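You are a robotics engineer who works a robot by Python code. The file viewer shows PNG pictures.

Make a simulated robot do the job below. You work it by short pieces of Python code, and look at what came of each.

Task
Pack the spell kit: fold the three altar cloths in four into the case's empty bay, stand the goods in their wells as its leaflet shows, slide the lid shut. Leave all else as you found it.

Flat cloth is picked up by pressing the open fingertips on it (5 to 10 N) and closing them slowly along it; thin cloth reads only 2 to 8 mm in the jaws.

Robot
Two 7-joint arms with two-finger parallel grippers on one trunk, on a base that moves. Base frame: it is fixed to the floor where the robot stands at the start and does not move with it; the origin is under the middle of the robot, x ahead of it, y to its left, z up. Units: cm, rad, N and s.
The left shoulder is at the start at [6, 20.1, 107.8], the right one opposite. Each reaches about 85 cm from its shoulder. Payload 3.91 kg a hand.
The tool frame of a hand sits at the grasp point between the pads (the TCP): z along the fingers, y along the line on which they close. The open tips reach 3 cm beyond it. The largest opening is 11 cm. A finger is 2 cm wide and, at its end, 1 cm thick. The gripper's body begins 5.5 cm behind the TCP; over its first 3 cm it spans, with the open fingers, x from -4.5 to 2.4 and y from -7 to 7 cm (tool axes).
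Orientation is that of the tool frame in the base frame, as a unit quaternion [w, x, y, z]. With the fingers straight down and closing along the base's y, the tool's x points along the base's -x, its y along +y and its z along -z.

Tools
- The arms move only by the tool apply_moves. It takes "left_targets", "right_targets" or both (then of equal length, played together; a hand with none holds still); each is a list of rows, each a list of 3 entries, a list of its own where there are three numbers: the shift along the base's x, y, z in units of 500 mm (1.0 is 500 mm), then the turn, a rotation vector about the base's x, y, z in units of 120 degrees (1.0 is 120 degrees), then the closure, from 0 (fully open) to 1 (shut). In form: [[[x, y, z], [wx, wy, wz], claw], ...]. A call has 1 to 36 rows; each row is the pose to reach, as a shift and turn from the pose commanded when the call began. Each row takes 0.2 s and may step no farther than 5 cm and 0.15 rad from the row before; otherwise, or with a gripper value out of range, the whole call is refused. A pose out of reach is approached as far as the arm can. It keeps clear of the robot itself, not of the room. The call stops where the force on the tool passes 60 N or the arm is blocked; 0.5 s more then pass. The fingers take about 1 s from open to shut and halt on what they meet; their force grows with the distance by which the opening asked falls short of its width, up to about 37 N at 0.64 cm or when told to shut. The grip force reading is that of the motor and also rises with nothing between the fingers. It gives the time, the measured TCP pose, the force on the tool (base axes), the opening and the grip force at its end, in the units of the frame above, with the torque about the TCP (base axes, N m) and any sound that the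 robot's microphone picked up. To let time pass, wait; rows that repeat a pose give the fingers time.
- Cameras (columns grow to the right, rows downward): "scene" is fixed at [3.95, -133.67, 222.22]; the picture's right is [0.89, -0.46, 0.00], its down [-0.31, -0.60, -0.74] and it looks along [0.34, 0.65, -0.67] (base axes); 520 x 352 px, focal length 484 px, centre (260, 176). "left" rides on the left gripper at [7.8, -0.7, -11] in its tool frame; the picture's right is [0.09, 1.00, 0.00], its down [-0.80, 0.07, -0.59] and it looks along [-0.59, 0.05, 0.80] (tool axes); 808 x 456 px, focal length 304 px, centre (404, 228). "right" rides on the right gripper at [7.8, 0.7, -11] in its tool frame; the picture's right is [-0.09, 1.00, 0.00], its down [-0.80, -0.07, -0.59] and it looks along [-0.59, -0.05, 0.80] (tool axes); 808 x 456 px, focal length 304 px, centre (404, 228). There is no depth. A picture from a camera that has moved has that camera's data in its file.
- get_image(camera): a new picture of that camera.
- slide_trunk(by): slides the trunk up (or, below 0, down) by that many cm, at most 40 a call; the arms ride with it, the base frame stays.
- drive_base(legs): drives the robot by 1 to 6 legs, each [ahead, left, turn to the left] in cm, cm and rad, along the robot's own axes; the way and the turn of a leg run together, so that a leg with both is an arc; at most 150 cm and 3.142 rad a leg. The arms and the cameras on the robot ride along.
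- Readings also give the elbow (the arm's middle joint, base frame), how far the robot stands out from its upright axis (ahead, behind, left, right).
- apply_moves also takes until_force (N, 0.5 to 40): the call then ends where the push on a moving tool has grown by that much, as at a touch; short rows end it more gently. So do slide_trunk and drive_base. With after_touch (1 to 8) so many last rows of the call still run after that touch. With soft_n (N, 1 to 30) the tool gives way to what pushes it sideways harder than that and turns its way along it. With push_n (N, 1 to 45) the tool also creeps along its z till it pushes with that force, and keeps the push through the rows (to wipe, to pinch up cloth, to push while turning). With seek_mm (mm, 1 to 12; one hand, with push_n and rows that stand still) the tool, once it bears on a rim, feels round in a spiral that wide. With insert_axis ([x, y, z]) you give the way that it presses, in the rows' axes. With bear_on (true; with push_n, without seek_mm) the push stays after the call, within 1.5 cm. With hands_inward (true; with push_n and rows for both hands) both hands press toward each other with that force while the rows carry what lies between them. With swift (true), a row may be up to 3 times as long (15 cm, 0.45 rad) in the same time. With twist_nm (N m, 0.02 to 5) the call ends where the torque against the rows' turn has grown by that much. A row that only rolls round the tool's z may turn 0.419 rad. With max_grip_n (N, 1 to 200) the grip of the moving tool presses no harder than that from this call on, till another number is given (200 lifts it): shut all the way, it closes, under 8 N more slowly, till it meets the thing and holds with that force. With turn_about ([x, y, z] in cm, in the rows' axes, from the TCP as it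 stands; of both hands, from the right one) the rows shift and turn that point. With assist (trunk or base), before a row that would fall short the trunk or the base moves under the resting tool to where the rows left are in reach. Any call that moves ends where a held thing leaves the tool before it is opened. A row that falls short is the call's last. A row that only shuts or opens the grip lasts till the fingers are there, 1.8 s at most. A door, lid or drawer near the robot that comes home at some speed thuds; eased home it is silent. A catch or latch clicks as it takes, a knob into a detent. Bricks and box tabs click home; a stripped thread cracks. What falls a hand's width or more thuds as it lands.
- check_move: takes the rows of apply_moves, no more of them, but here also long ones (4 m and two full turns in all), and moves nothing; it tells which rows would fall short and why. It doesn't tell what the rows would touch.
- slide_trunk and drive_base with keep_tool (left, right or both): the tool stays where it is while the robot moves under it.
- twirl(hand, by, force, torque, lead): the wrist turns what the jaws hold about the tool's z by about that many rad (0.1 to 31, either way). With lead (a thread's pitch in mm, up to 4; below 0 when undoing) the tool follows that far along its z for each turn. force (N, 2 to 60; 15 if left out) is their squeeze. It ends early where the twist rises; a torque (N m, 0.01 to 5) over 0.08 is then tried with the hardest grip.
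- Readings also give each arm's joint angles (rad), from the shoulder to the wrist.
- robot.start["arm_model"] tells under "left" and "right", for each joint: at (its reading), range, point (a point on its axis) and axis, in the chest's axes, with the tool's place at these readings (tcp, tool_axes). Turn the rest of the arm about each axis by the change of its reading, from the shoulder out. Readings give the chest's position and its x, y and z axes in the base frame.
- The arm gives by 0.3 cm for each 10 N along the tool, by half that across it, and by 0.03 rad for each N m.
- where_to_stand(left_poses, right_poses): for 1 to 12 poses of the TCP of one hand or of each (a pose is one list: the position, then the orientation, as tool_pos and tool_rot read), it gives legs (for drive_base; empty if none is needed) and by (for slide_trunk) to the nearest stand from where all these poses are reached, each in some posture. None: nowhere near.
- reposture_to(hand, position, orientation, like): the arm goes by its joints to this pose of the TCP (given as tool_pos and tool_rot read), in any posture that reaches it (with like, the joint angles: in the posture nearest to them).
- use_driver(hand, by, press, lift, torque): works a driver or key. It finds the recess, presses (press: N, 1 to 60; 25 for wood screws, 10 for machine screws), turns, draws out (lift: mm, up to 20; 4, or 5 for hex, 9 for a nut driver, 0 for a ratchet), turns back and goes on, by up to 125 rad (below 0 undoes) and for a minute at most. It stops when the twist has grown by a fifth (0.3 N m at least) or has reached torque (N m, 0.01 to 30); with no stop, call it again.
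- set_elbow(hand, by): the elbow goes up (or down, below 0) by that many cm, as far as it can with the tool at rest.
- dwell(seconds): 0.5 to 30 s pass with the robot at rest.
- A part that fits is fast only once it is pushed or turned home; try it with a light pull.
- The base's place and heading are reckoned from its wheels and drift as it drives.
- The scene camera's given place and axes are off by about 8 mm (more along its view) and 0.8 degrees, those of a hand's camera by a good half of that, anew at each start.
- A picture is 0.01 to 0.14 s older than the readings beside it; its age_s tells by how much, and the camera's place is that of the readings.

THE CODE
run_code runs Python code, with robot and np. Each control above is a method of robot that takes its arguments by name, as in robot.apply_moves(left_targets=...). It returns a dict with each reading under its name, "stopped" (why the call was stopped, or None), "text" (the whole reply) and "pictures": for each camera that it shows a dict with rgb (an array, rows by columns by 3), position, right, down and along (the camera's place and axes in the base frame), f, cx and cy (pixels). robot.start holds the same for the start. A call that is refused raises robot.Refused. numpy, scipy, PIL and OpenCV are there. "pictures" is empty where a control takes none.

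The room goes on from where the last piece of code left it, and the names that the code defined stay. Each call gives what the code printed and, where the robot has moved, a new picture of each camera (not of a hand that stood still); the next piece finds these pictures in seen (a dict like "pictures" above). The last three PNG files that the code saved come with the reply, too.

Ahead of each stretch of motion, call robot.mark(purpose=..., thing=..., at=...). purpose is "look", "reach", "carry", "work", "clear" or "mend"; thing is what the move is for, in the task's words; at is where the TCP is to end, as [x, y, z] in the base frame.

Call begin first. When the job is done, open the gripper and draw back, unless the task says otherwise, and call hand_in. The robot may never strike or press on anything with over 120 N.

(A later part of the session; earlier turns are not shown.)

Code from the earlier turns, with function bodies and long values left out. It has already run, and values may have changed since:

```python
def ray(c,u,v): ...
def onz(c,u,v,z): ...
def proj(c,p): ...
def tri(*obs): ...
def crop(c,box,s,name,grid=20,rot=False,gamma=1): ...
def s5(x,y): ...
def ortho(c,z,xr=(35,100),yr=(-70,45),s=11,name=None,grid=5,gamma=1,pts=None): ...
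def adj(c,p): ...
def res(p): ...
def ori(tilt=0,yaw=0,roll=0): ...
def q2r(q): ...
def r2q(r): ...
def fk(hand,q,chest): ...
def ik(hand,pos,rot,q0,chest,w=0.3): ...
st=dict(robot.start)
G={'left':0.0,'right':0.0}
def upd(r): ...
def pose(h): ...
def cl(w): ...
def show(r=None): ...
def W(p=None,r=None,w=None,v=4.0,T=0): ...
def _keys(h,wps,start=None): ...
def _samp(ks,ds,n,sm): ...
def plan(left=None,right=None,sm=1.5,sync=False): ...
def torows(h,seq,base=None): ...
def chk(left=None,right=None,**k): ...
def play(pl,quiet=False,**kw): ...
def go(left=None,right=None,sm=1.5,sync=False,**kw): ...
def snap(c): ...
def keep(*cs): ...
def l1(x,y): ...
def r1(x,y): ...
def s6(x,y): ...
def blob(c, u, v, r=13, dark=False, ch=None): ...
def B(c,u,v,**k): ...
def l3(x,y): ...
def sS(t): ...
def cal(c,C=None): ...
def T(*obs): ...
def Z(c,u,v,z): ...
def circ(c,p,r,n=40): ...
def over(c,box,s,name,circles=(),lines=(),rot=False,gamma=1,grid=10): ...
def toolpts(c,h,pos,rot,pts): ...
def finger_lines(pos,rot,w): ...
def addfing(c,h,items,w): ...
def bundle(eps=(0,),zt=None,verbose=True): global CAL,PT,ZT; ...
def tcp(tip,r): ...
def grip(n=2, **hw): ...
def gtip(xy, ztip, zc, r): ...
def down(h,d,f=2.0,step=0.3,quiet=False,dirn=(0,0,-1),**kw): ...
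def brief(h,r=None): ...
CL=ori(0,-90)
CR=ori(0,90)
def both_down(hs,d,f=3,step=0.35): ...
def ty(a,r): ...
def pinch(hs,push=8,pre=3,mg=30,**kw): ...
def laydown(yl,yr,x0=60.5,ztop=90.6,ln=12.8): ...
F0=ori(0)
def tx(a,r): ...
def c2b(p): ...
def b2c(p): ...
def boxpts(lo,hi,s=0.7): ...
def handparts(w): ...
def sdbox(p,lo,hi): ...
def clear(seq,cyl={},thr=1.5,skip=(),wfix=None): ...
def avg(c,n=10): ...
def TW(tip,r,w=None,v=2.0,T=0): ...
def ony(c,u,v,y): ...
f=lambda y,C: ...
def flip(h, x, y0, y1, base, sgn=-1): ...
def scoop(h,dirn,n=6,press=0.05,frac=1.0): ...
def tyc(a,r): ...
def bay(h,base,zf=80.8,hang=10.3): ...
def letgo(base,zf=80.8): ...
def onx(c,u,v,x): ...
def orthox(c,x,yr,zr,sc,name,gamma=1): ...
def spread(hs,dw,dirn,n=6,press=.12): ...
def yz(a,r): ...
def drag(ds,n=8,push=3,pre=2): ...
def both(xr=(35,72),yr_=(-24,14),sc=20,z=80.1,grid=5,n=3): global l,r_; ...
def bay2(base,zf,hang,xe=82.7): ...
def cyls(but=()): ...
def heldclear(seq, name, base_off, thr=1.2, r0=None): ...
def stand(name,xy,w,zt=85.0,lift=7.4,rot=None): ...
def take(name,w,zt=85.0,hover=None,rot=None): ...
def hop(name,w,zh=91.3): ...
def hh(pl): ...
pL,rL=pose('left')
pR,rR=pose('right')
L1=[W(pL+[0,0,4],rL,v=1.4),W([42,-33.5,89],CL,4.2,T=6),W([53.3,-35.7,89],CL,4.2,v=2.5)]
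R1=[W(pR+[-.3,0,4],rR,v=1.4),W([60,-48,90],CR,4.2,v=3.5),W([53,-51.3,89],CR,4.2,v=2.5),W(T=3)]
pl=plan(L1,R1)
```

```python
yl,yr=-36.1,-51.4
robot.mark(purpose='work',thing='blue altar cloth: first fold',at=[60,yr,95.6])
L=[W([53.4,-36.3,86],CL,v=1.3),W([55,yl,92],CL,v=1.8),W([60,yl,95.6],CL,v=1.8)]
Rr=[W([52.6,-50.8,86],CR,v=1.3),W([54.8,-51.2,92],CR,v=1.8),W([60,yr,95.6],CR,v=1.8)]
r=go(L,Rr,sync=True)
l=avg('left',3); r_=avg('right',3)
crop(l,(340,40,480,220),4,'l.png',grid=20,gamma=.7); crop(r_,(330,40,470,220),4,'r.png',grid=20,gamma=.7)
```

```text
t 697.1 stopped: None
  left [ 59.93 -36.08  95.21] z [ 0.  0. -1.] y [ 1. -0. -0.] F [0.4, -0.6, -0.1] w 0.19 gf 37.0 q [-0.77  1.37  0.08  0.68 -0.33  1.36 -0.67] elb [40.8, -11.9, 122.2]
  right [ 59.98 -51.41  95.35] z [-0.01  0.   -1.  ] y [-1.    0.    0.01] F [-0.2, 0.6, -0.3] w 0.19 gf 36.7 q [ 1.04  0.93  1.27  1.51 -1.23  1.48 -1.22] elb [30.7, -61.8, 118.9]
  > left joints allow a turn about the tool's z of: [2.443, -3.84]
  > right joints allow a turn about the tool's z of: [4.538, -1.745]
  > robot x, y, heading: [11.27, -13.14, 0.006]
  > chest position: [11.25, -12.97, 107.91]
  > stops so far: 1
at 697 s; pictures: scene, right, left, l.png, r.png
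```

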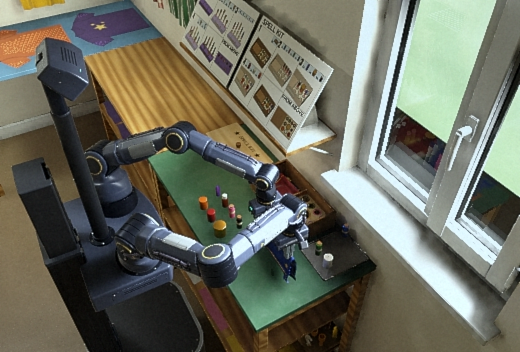

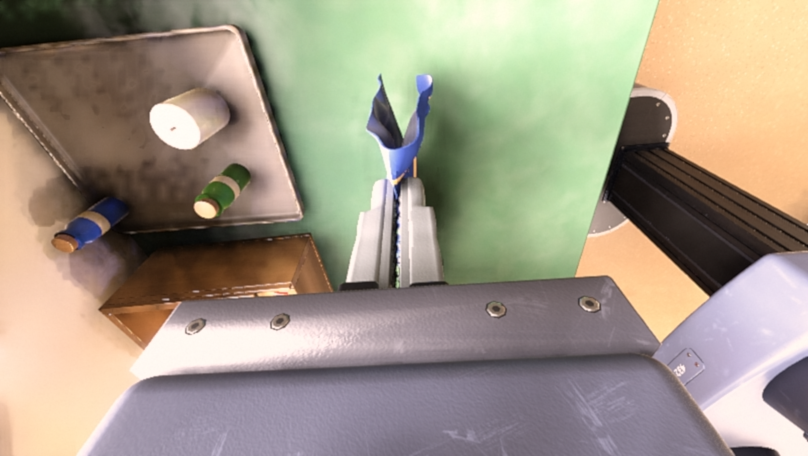

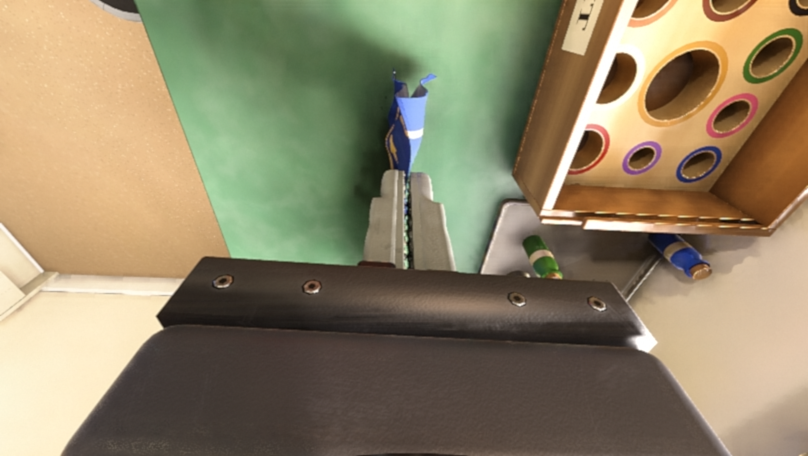

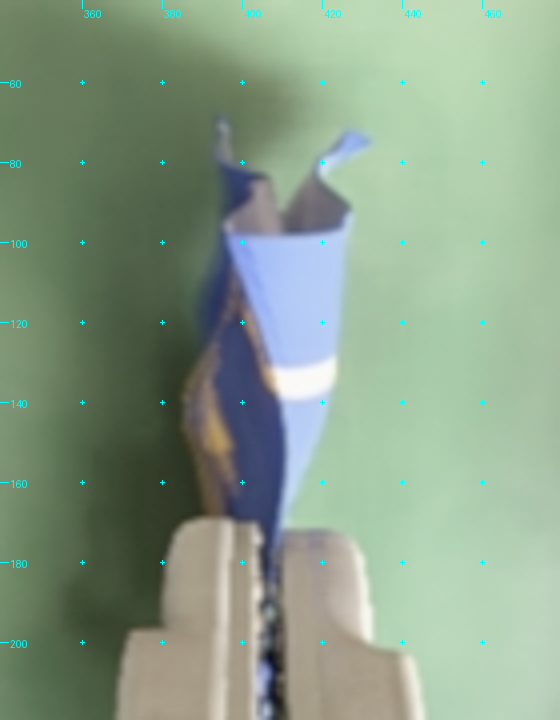

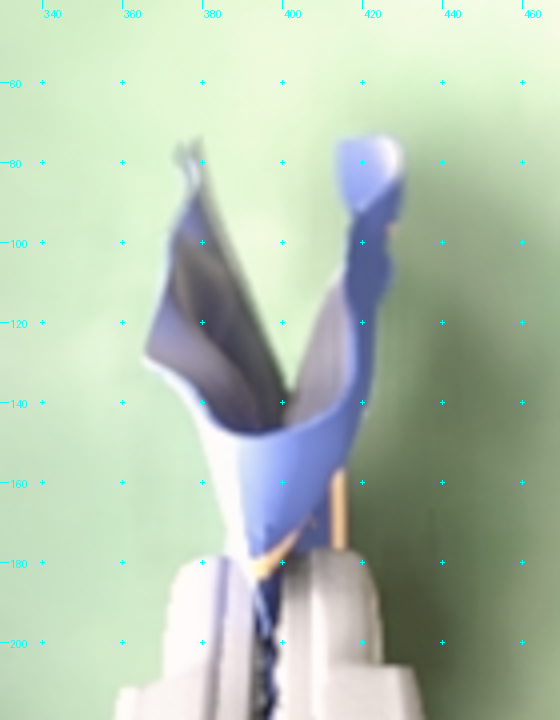

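```python
prof=[(57.8,90.9,4),(53.2,86.5,12),(48.6,82.7,24),(45.4,81.0,30)]
L=[TW([x,yl,z],ty(a,CL),v=1.5) for x,z,a in prof]; Rr=[TW([x,yr,z],ty(a,CR),v=1.5) for x,z,a in prof]
chk(left=L,right=Rr,sync=True)
r=go(L,Rr,sync=True)
both((40,66),(-60,-28),24)
```

```text
15 rows: every row is in reach
t 701.9 stopped: None
  left [ 43.82 -36.    83.64] z [ 0.5   0.   -0.87] y [0.87 0.   0.5 ] F [1.6, -0.8, -1.5] w 0.15 gf 37.1 q [-1.4   1.34 -0.32  1.54 -0.59  0.52  0.19] elb [22.5, -20.4, 126.3]
  right [ 43.89 -51.33  83.57] z [ 0.5   0.   -0.87] y [-0.87 -0.   -0.5 ] F [-0.5, 0.3, 0.0] w 0.19 gf 37.3 q [ 1.86  1.06  1.28  2.34 -2.09  0.74 -0.84] elb [8.6, -65.1, 113.7]
  > left joints allow a turn about the tool's z of: [3.491, -0.524]
  > right joints allow a turn about the tool's z of: [4.363, -3.142]
  > robot x, y, heading: [11.28, -13.14, 0.006]
  > chest position: [11.08, -13.0, 107.87]
  > stops so far: 1
at 702 s; pictures: scene, right, left, ab.png
```

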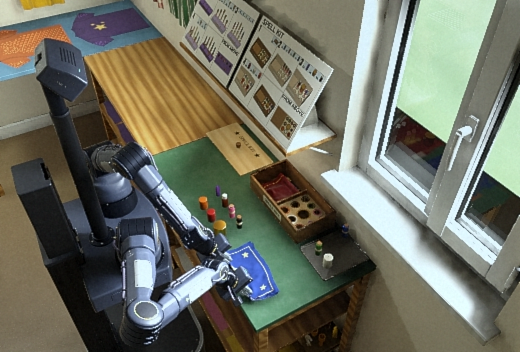

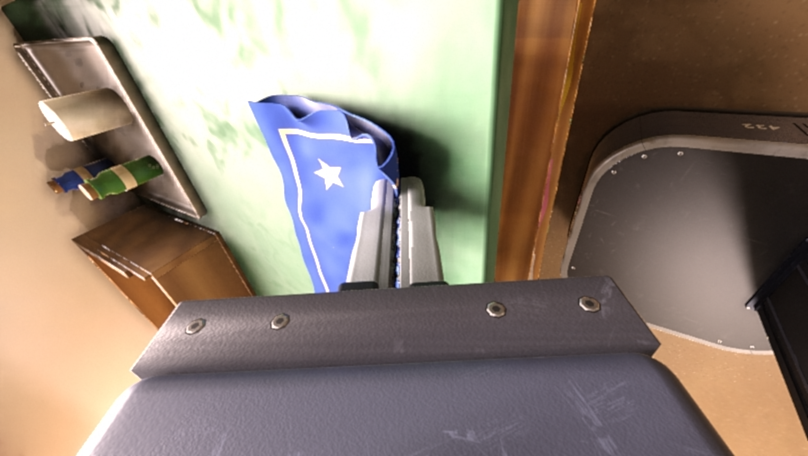

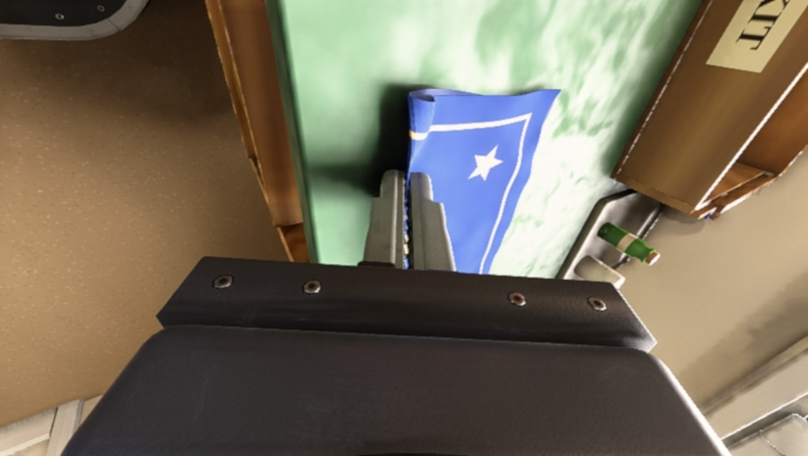

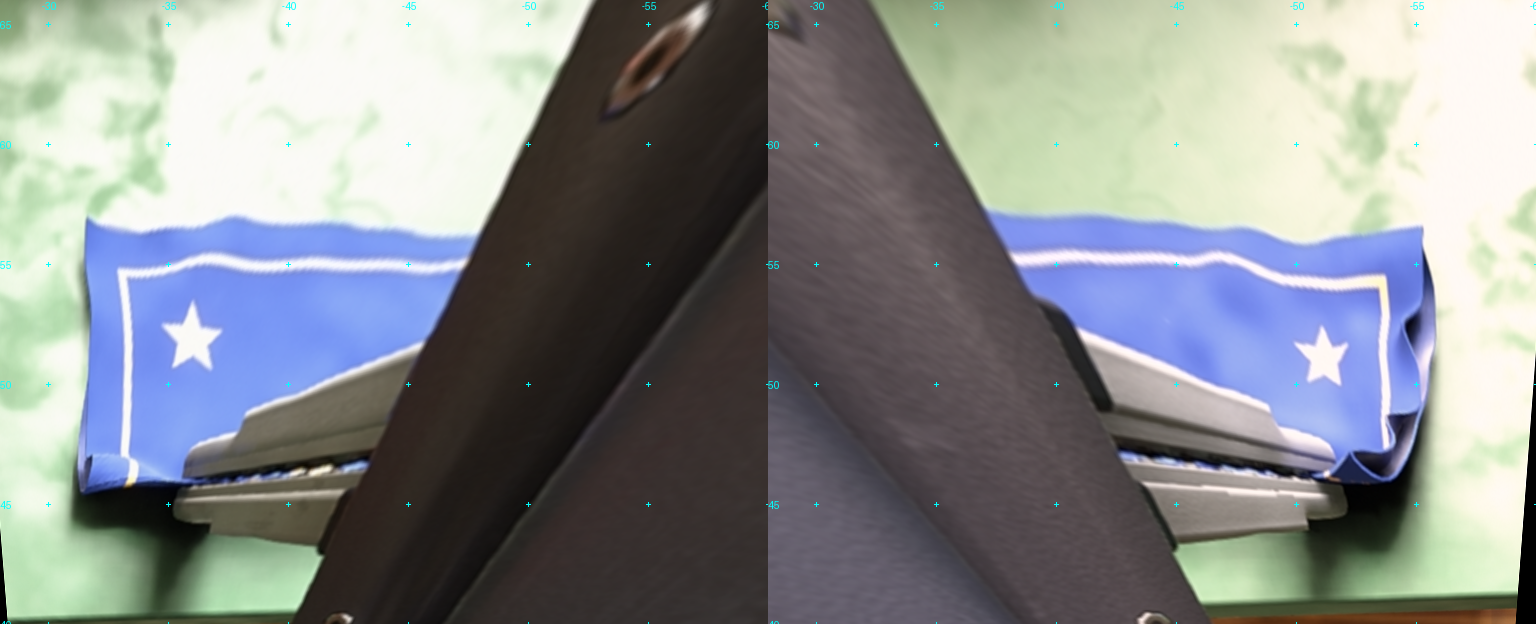

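```python
pL,rL=pose('left'); pR,rR=pose('right')
X=50.3; w0=5.0; ypin=-35.7; rs=tx(-0.8,F0)
L=[W(pL+[0,0,.5],rL,1.6,T=2.5),W(pL+[-2,0,4.5],ty(22,CL),v=1.5),W([45,-28,96],ty(10,CL),3.0,v=3),W([47,0,99],CL,v=4.5),W([47,20,99],CL,v=4.5)]
Rr=[W(pR+[0,0,.5],rR,1.6,T=2.5),W(pR+[-2,0,4.5],ty(22,CR),v=1.5),W([46,-50,91],yz(60,ty(10,F0)),w0,v=2.5,T=5),W([X,ypin+w0/2,88],rs,w0,v=2.5)]
pl=plan(L,Rr); print(hh(pl),clear(pl['left'],cyls(),thr=3,skip=('table',)),clear(pl['right'],cyls(),thr=3,skip=('table',)))
robot.mark(purpose='reach',thing='blue altar cloth: end of the strip',at=[X,ypin+w0/2,83.1])
r=play(pl,max_grip_n=200)
r_=avg('right',3); ortho(cal(r_),80.2,(41,61),(-54,-26),34,'b.png',grid=2)
s=avg('scene',6); ortho(cal(s),80.2,(40,64),(-60,-28),24,'c.png',grid=2)
```

```text
6.32 {} {}
t 707.5 stopped: None
  left [47.04 19.89 98.92] z [ 0.  0. -1.] y [1. 0. 0.] F [0.0, -0.5, -0.2] w 2.85 gf 0.0 q [ 0.    0.17 -0.28  2.03 -0.38  0.88 -1.61] elb [22.6, 18.8, 139.2]
  right [ 50.35 -33.17  88.02] z [-0.01 -0.02 -1.  ] y [-0.    1.   -0.02] F [0.5, 0.1, -1.3] w 4.99 gf 0.1 q [ 0.73  0.85  0.97  2.07 -1.28  1.12  1.03] elb [36.0, -56.5, 122.9]
  > left joints allow a turn about the tool's z of: [1.396, -5.934]
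  > right joints allow a turn about the tool's z of: [2.094, -4.014]
  > robot x, y, heading: [11.27, -13.14, 0.006]
  > chest position: [11.19, -12.77, 107.82]
  > stops so far: 1
at 708 s; pictures: scene, right, left, b.png, c.png
```

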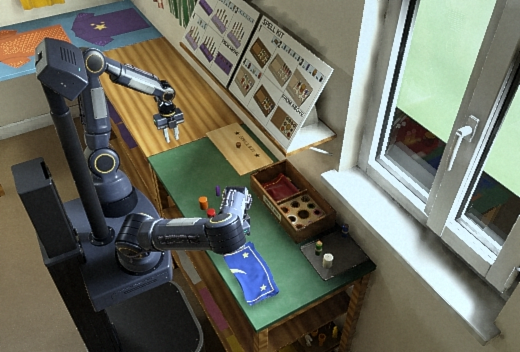

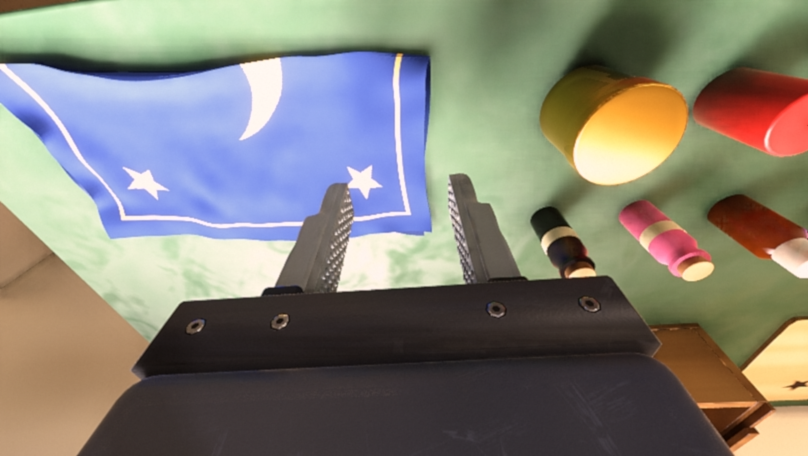

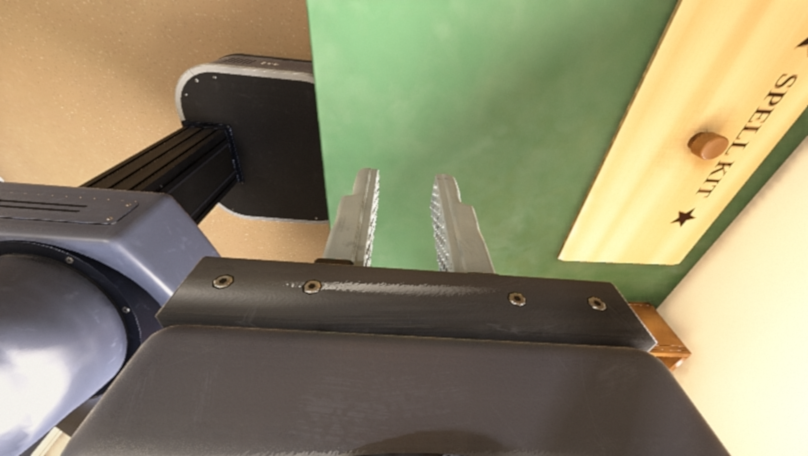

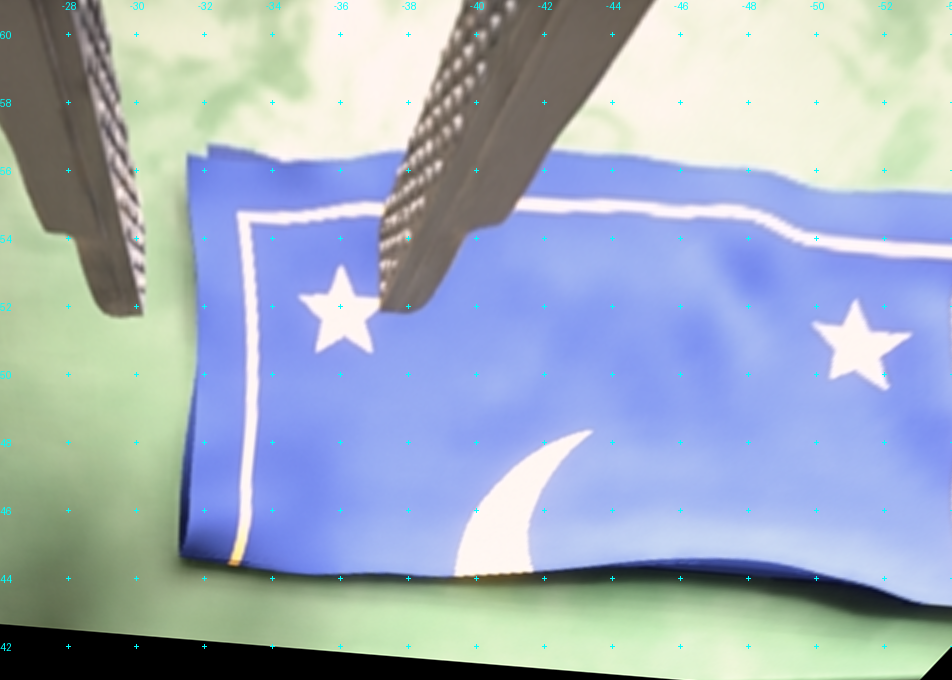

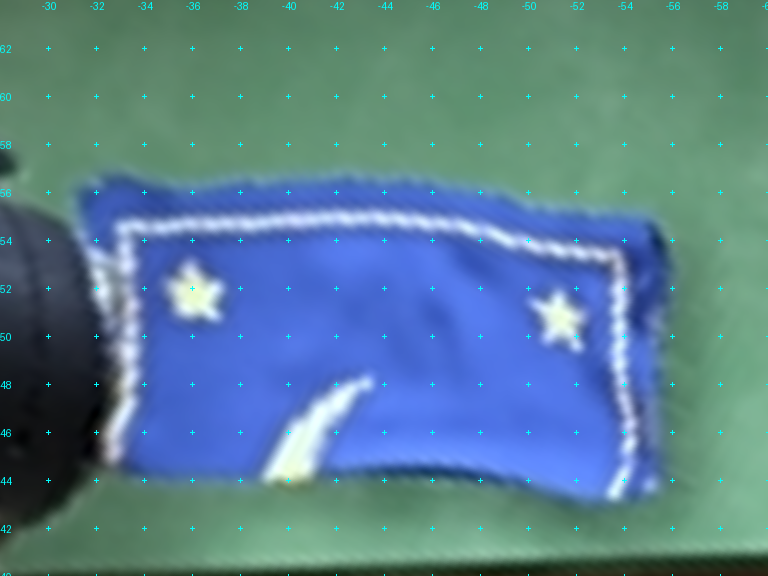

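```python
ypin=-35.4
r=go(None,[W([X,ypin+w0/2+.04,84.2],rs,v=1.4)],quiet=True); t0=np.array(st['right_ft_torque']); f0=np.array(st['right_force'])
r=down('right',1.5,f=4,step=.2,quiet=True); brief('right')
print(f0,t0,st['right_force'],st['right_ft_torque'], pose('right')[1].apply([0,0,1]))
r_=avg('right',2); crop(r_,(280,90,520,290),3,'r0.png',grid=20)
```

```text
right t 710.9 [ 50.25 -32.78  83.15] F [0.1, -0.1, 0.1] w 4.99 gf 0.0 | stopped in row 8 (right hand): the force on the tool changed by as much as was asked; the commanded pose now lies on the row's line, as far along as the tool got
[ 0.5 -0.1 -1.3] [-0.01  0.08  0.01] [0.1, -0.1, 0.1] [0.0, 0.0, 0.0] [-0.00404175 -0.01398713 -0.99989401]
at 711 s; pictures: scene, right, r0.png
```

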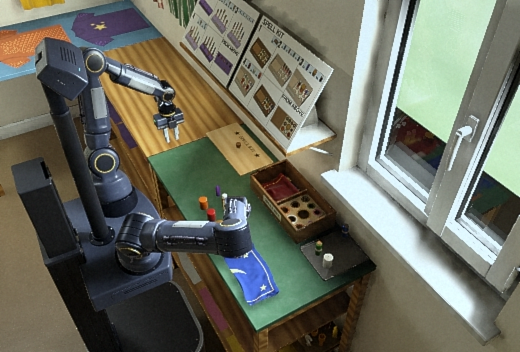

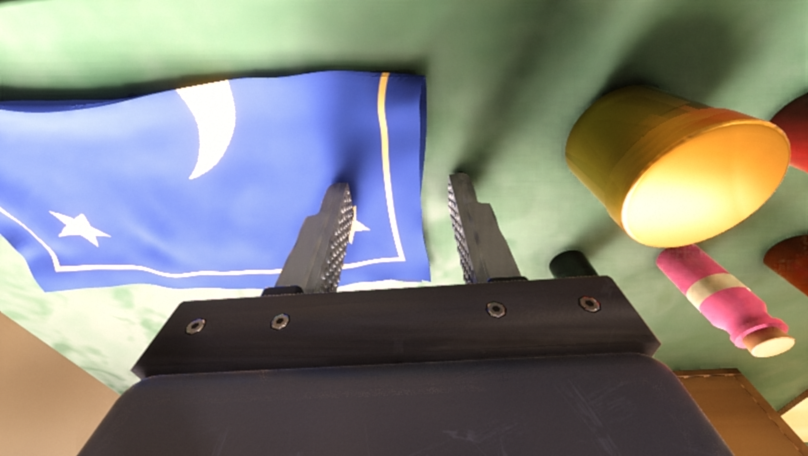

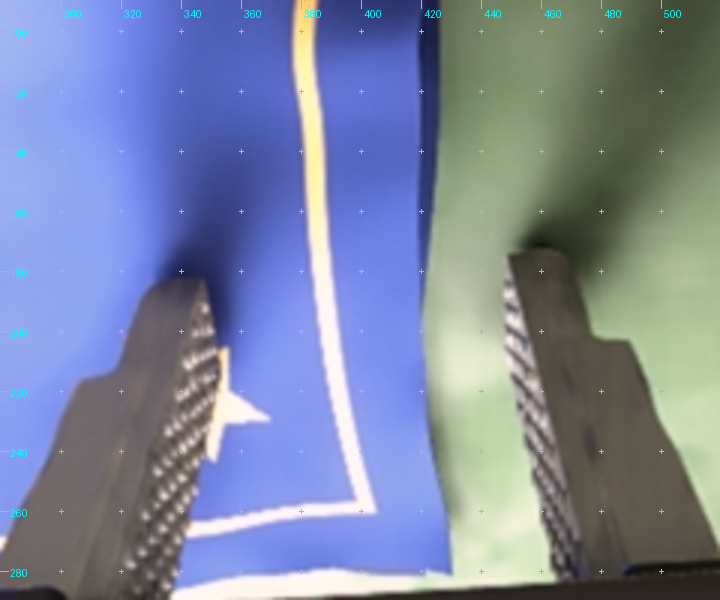

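```python
robot.mark(purpose='work',thing='blue altar cloth: pinch both layers at the end',at=[X,ypin+.3,83.1])
p,rr=pose('right')
r=play({'right':[(p+[0,0,-.14],rr,G['right'])]*2},quiet=True); brief('right')
Fz=st['right_force'][2]; tq=st['right_ft_torque']; print(st['right_force'],tq,'outer(+y) share',0.5+tq[0]/max(Fz,.1)/0.059)
```

```text
right t 711.5 [ 50.28 -32.81  83.11] F [-0.2, -0.4, 4.3] w 4.99 gf 0.1 | None
[-0.2, -0.4, 4.3] [-0.12, 0.0, -0.01] outer(+y) share 0.027000394166338204
at 712 s; pictures: scene
```

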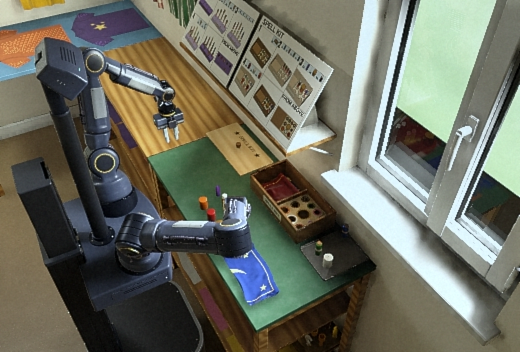

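```python
def lean(a):
    r=upd(robot.apply_moves(right_targets=[[[0,0,0],[a/120,0,0],G['right']]]*2,turn_about=[0,-2.95,-3]))
    Fz=st['right_force'][2]; tq=st['right_ft_torque']; sh=0.5+(tq[0]-0.03*st['right_force'][1])/max(Fz,.1)/0.059
    print(st['right_force'],tq,'outer share %.2f'%sh,pose('right')[0],np.degrees(pose('right')[1].apply([0,0,1])[1])); return sh
sh=lean(-0.6)
```

```text
[0.3, 0.6, 4.2] [-0.09, 0.01, 0.01] outer share 0.06 [ 50.25 -32.81  83.09] -1.2613631438420527
at 712 s; pictures: scene
```

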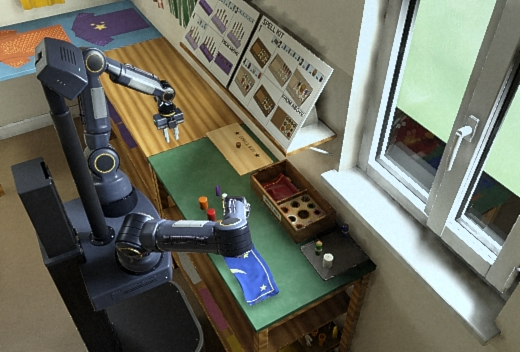

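```python
sh=lean(-0.55)
```

```text
[-0.4, -1.0, 5.1] [0.1, 0.03, 0.03] outer share 0.93 [ 50.26 -32.79  83.1 ] -1.604295116249436
at 713 s; pictures: scene
```

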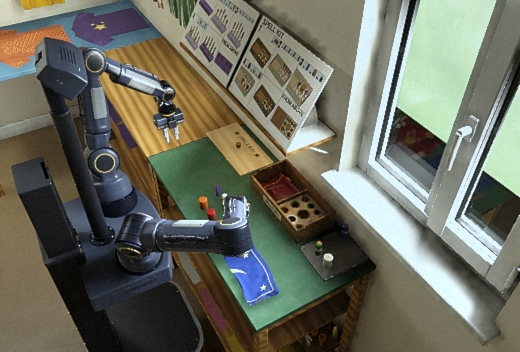

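```python
r=scoop('right',(0,-1,0),n=8,press=.09); brief('right')
r_=avg('right',4); crop(r_,(260,60,520,290),4,'r.png',grid=20,gamma=.7)
ortho(cal(r_),80.2,(41,61),(-58,-26),30,'b.png',grid=2)
```

```text
right t 715.6 [ 50.34 -34.77  83.14] F [0.8, 6.2, 9.2] w 0.25 gf 37.2 | None
at 716 s; pictures: scene, right, r.png, b.png
```

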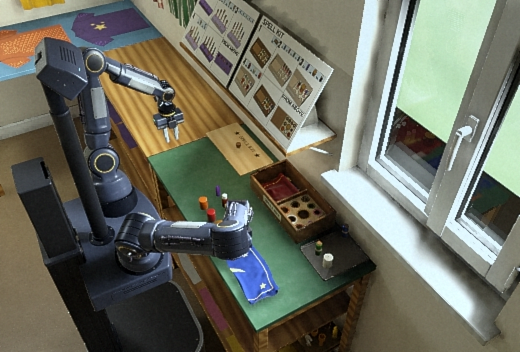

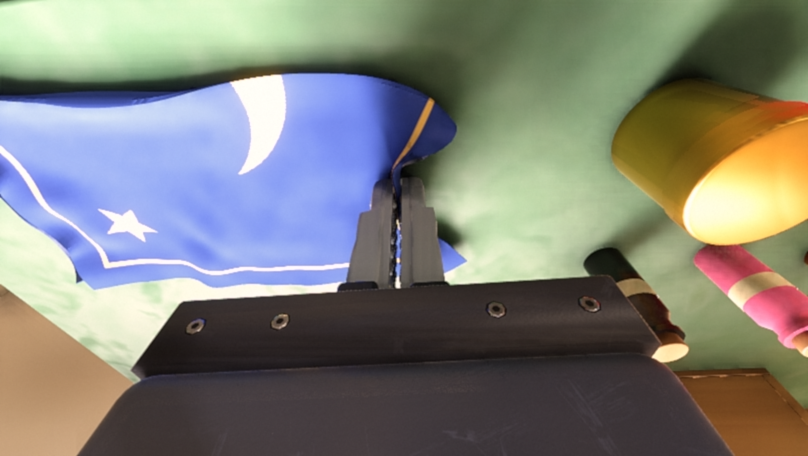

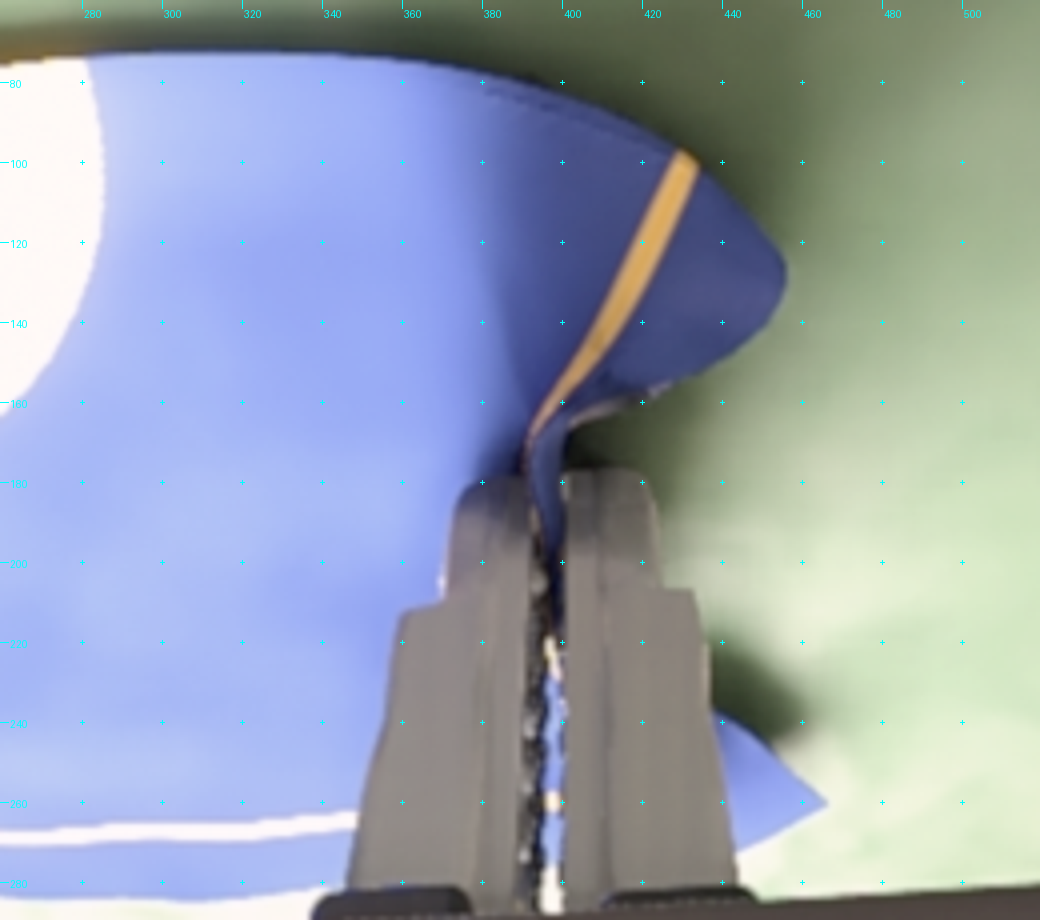

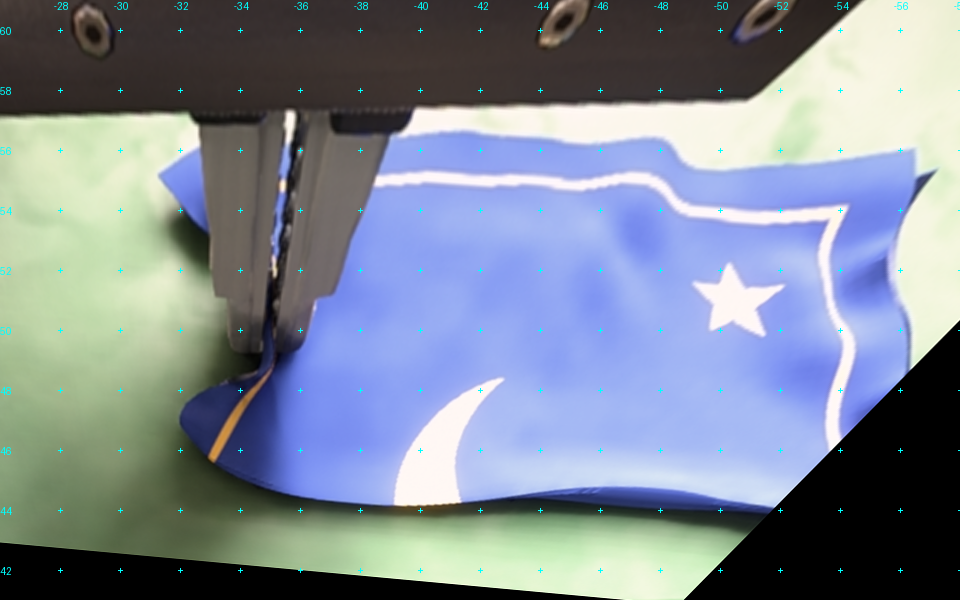

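```python
robot.mark(purpose='work',thing='blue altar cloth: second fold',at=[49.7,-53.3,84.3])
y0,y1=-34.9,-51.6
pts=[(0,80.5,0,2),(.08,83,0,0),(.3,86,8,0),(.54,86.5,15,0),(.8,84.8,25,0),(1,81.9,35,0)]
fl=[TW([X-.6*s_,y0+(y1-y0)*s_,z],tx(an,F0),v=1.5,T=T_) for s_,z,an,T_ in pts]
r=go(None,fl)
r_=avg('right',3); ortho(cal(r_),80.5,(40,66),(-64,-36),30,'b.png',grid=2)
```

```text
t 719.8 stopped: None
  left [47.03 19.83 98.96] z [ 0.  0. -1.] y [1. 0. 0.] F [0.1, -0.2, -0.3] w 2.85 gf 0.1 q [ 0.    0.17 -0.28  2.03 -0.38  0.88 -1.61] elb [22.6, 18.8, 139.2]
  right [ 49.64 -53.72  84.03] z [-0.    0.57 -0.82] y [-0.    0.82  0.57] F [0.5, 0.8, 0.2] w 0.25 gf 36.8 q [ 1.46  1.11  1.18  1.55 -0.81  1.27 -0.18] elb [20.3, -66.3, 111.7]
  > right joints allow a turn about the tool's z of: [4.363, -2.967]
  > robot x, y, heading: [11.27, -13.14, 0.006]
  > chest position: [11.16, -12.84, 107.87]
  > stops so far: 1
at 720 s; pictures: scene, right, b.png
```

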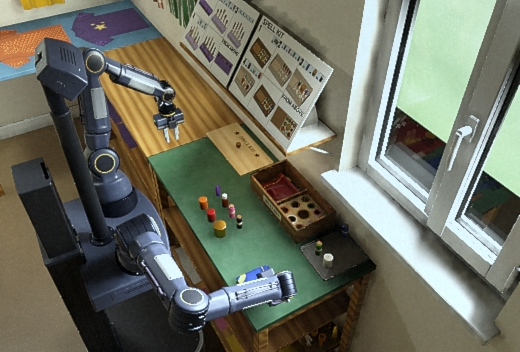

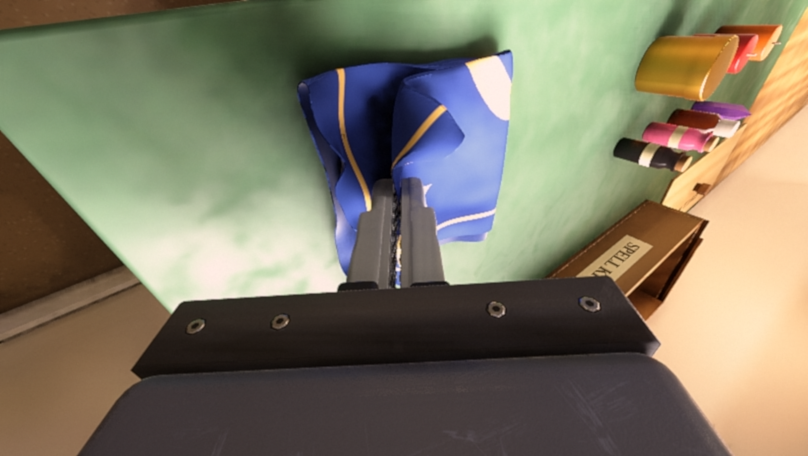

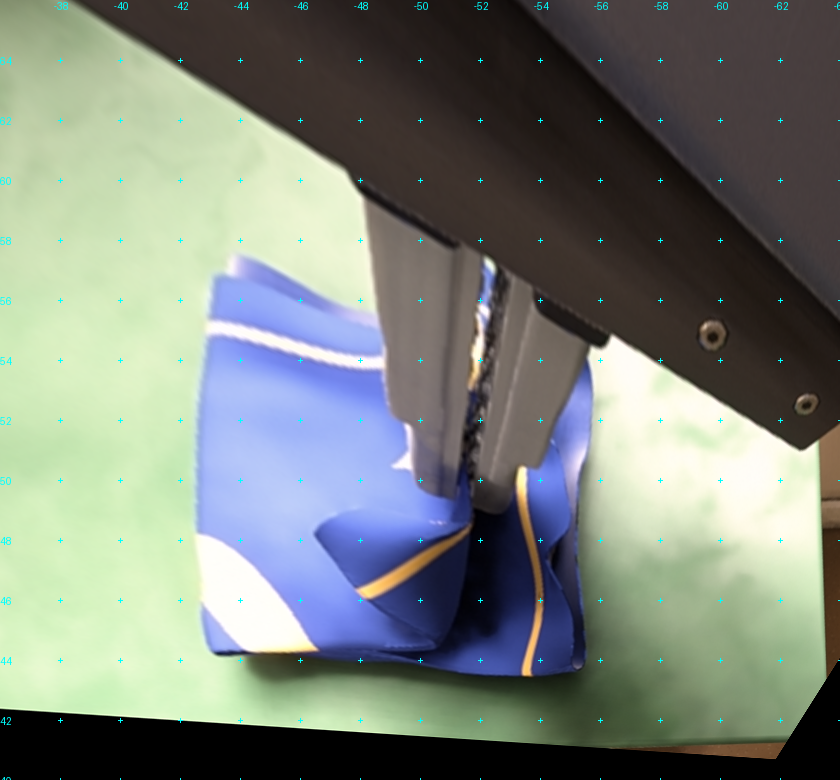

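```python
robot.mark(purpose='clear',thing='blue altar cloth: let go of the second fold',at=[50,-46,90])
p,rr=pose('right')
R1=[W(p+[0,-.2,.3],None,1.6,T=2.5),W(p+[0,-5.5,.4],None,1.8,v=1.2),W(p+[0,-5.5,4.8],tx(25,F0),v=2),W([50,-46,90],tx(0,F0),4.3,v=2.5)]
chk(right=R1)
r=go(None,R1)
r_=avg('right',3); ortho(cal(r_),80.7,(40,62),(-60,-38),38,'b.png',grid=2)
s=avg('scene',6); crop(s,(215,230,305,320),9,'s.png',gamma=.7)
```

```text
16 rows: every row is in reach
t 723.6 stopped: None
  left [47.04 19.86 98.94] z [ 0.  0. -1.] y [1. 0. 0.] F [0.1, -0.1, -0.4] w 2.85 gf 0.0 q [ 0.    0.17 -0.28  2.03 -0.38  0.88 -1.61] elb [22.6, 18.8, 139.2]
  right [ 49.97 -45.98  89.98] z [ 0.  0. -1.] y [-0.  1.  0.] F [0.0, 0.1, 0.0] w 4.12 gf 0.0 q [ 1.14  0.72  1.08  2.   -1.18  1.09  0.56] elb [26.2, -60.7, 124.9]
  > right joints allow a turn about the tool's z of: [2.618, -3.665]
  > robot x, y, heading: [11.27, -13.14, 0.006]
  > chest position: [11.17, -12.81, 107.9]
  > stops so far: 1
at 724 s; pictures: scene, right, b.png, s.png
```

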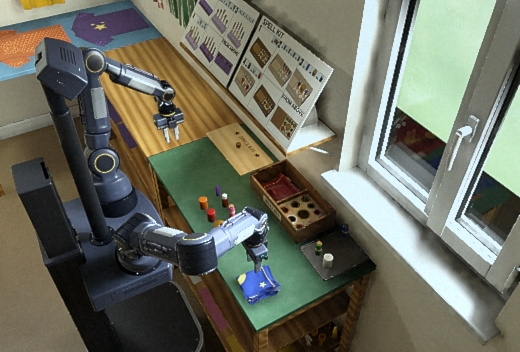

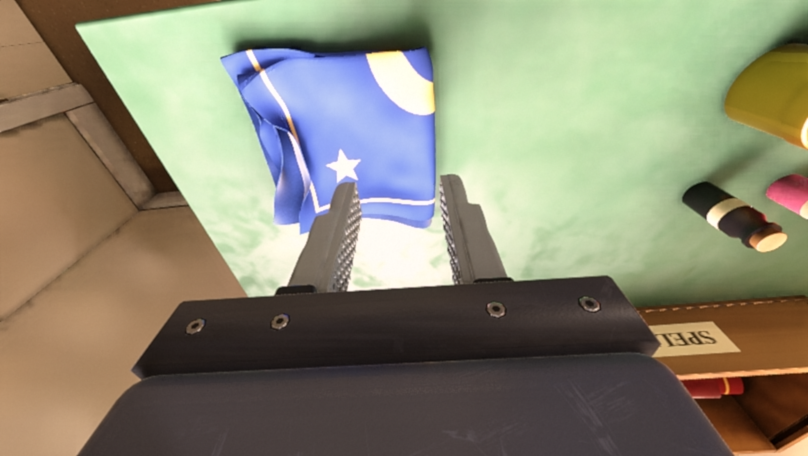

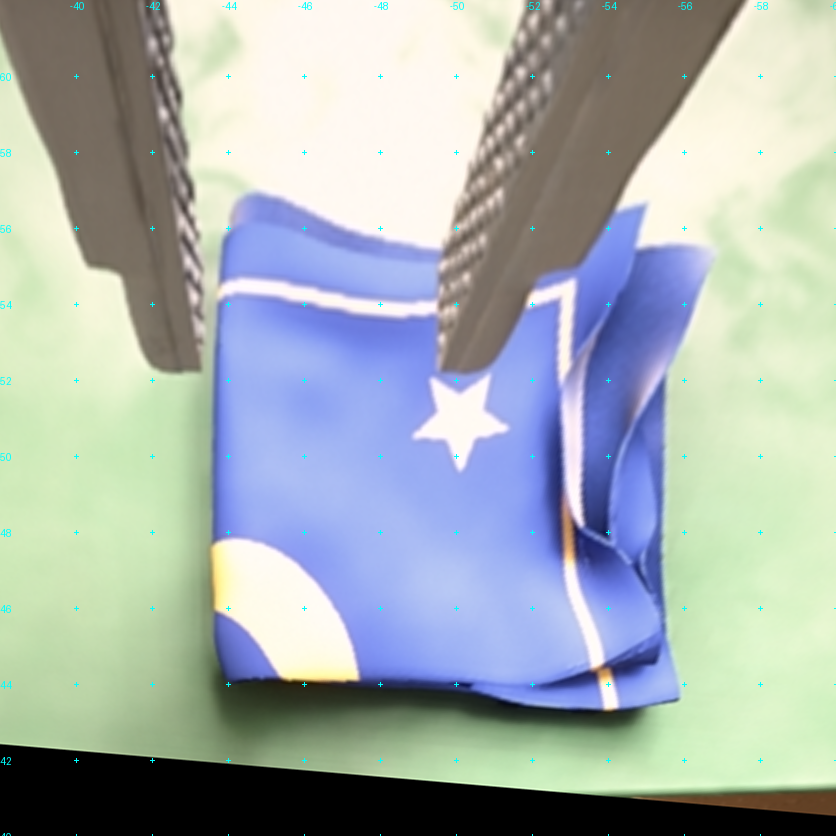

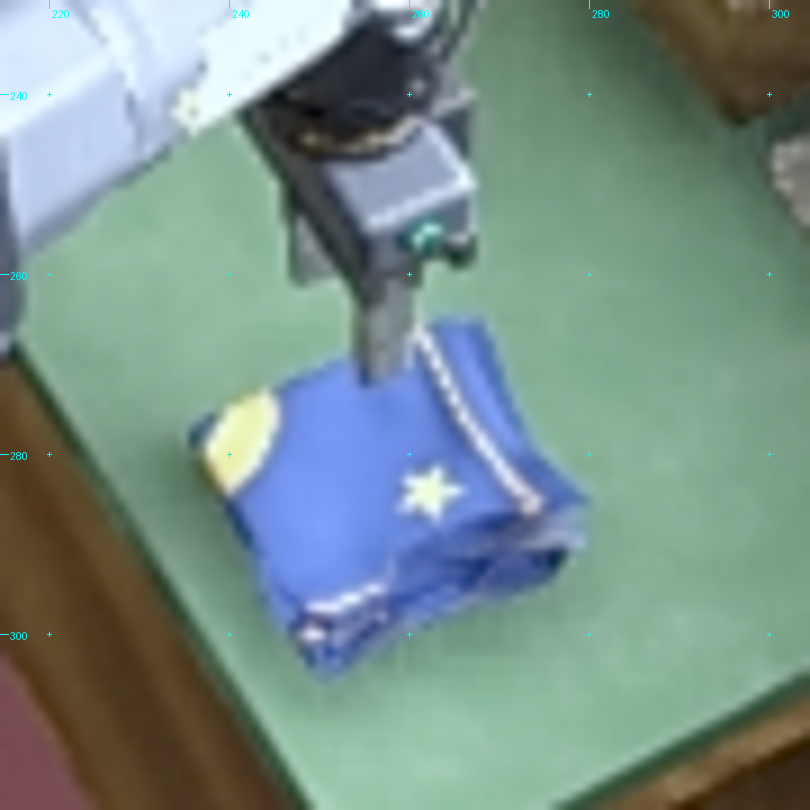

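```python
X=49.9; rs=tx(-1.6,F0)
robot.mark(purpose='reach',thing='blue altar cloth: folded packet',at=[X,-44.7,83.2])
r=go(None,[W([X,-44.65,88],rs,4.4,v=2.2),W([X,-44.65,84.4],rs,v=1.3)],quiet=True)
r=down('right',1.6,f=2.5,step=.25,quiet=True); brief('right')
r_=avg('right',2); crop(r_,(240,50,520,290),3,'r0.png',grid=20)
robot.mark(purpose='work',thing='blue altar cloth: pinch the packet at its crease',at=[X,-46.4,83.1])
r=scoop('right',(0,-1,0),n=8,press=.24); brief('right')
r_=avg('right',2); crop(r_,(240,50,520,290),3,'r.png',grid=20)
```

```text
right t 727.1 [ 49.93 -44.57  83.2 ] F [0.1, -0.3, 0.6] w 4.43 gf 0.5 | stopped in row 7 (right hand): the force on the tool changed by as much as was asked; the commanded pose now lies on the row's line, as far along as the tool got
right t 730.1 [ 50.   -46.45  83.21] F [-0.3, 4.6, 7.1] w 0.81 gf 36.5 | None
at 730 s; pictures: scene, right, r0.png, r.png
```

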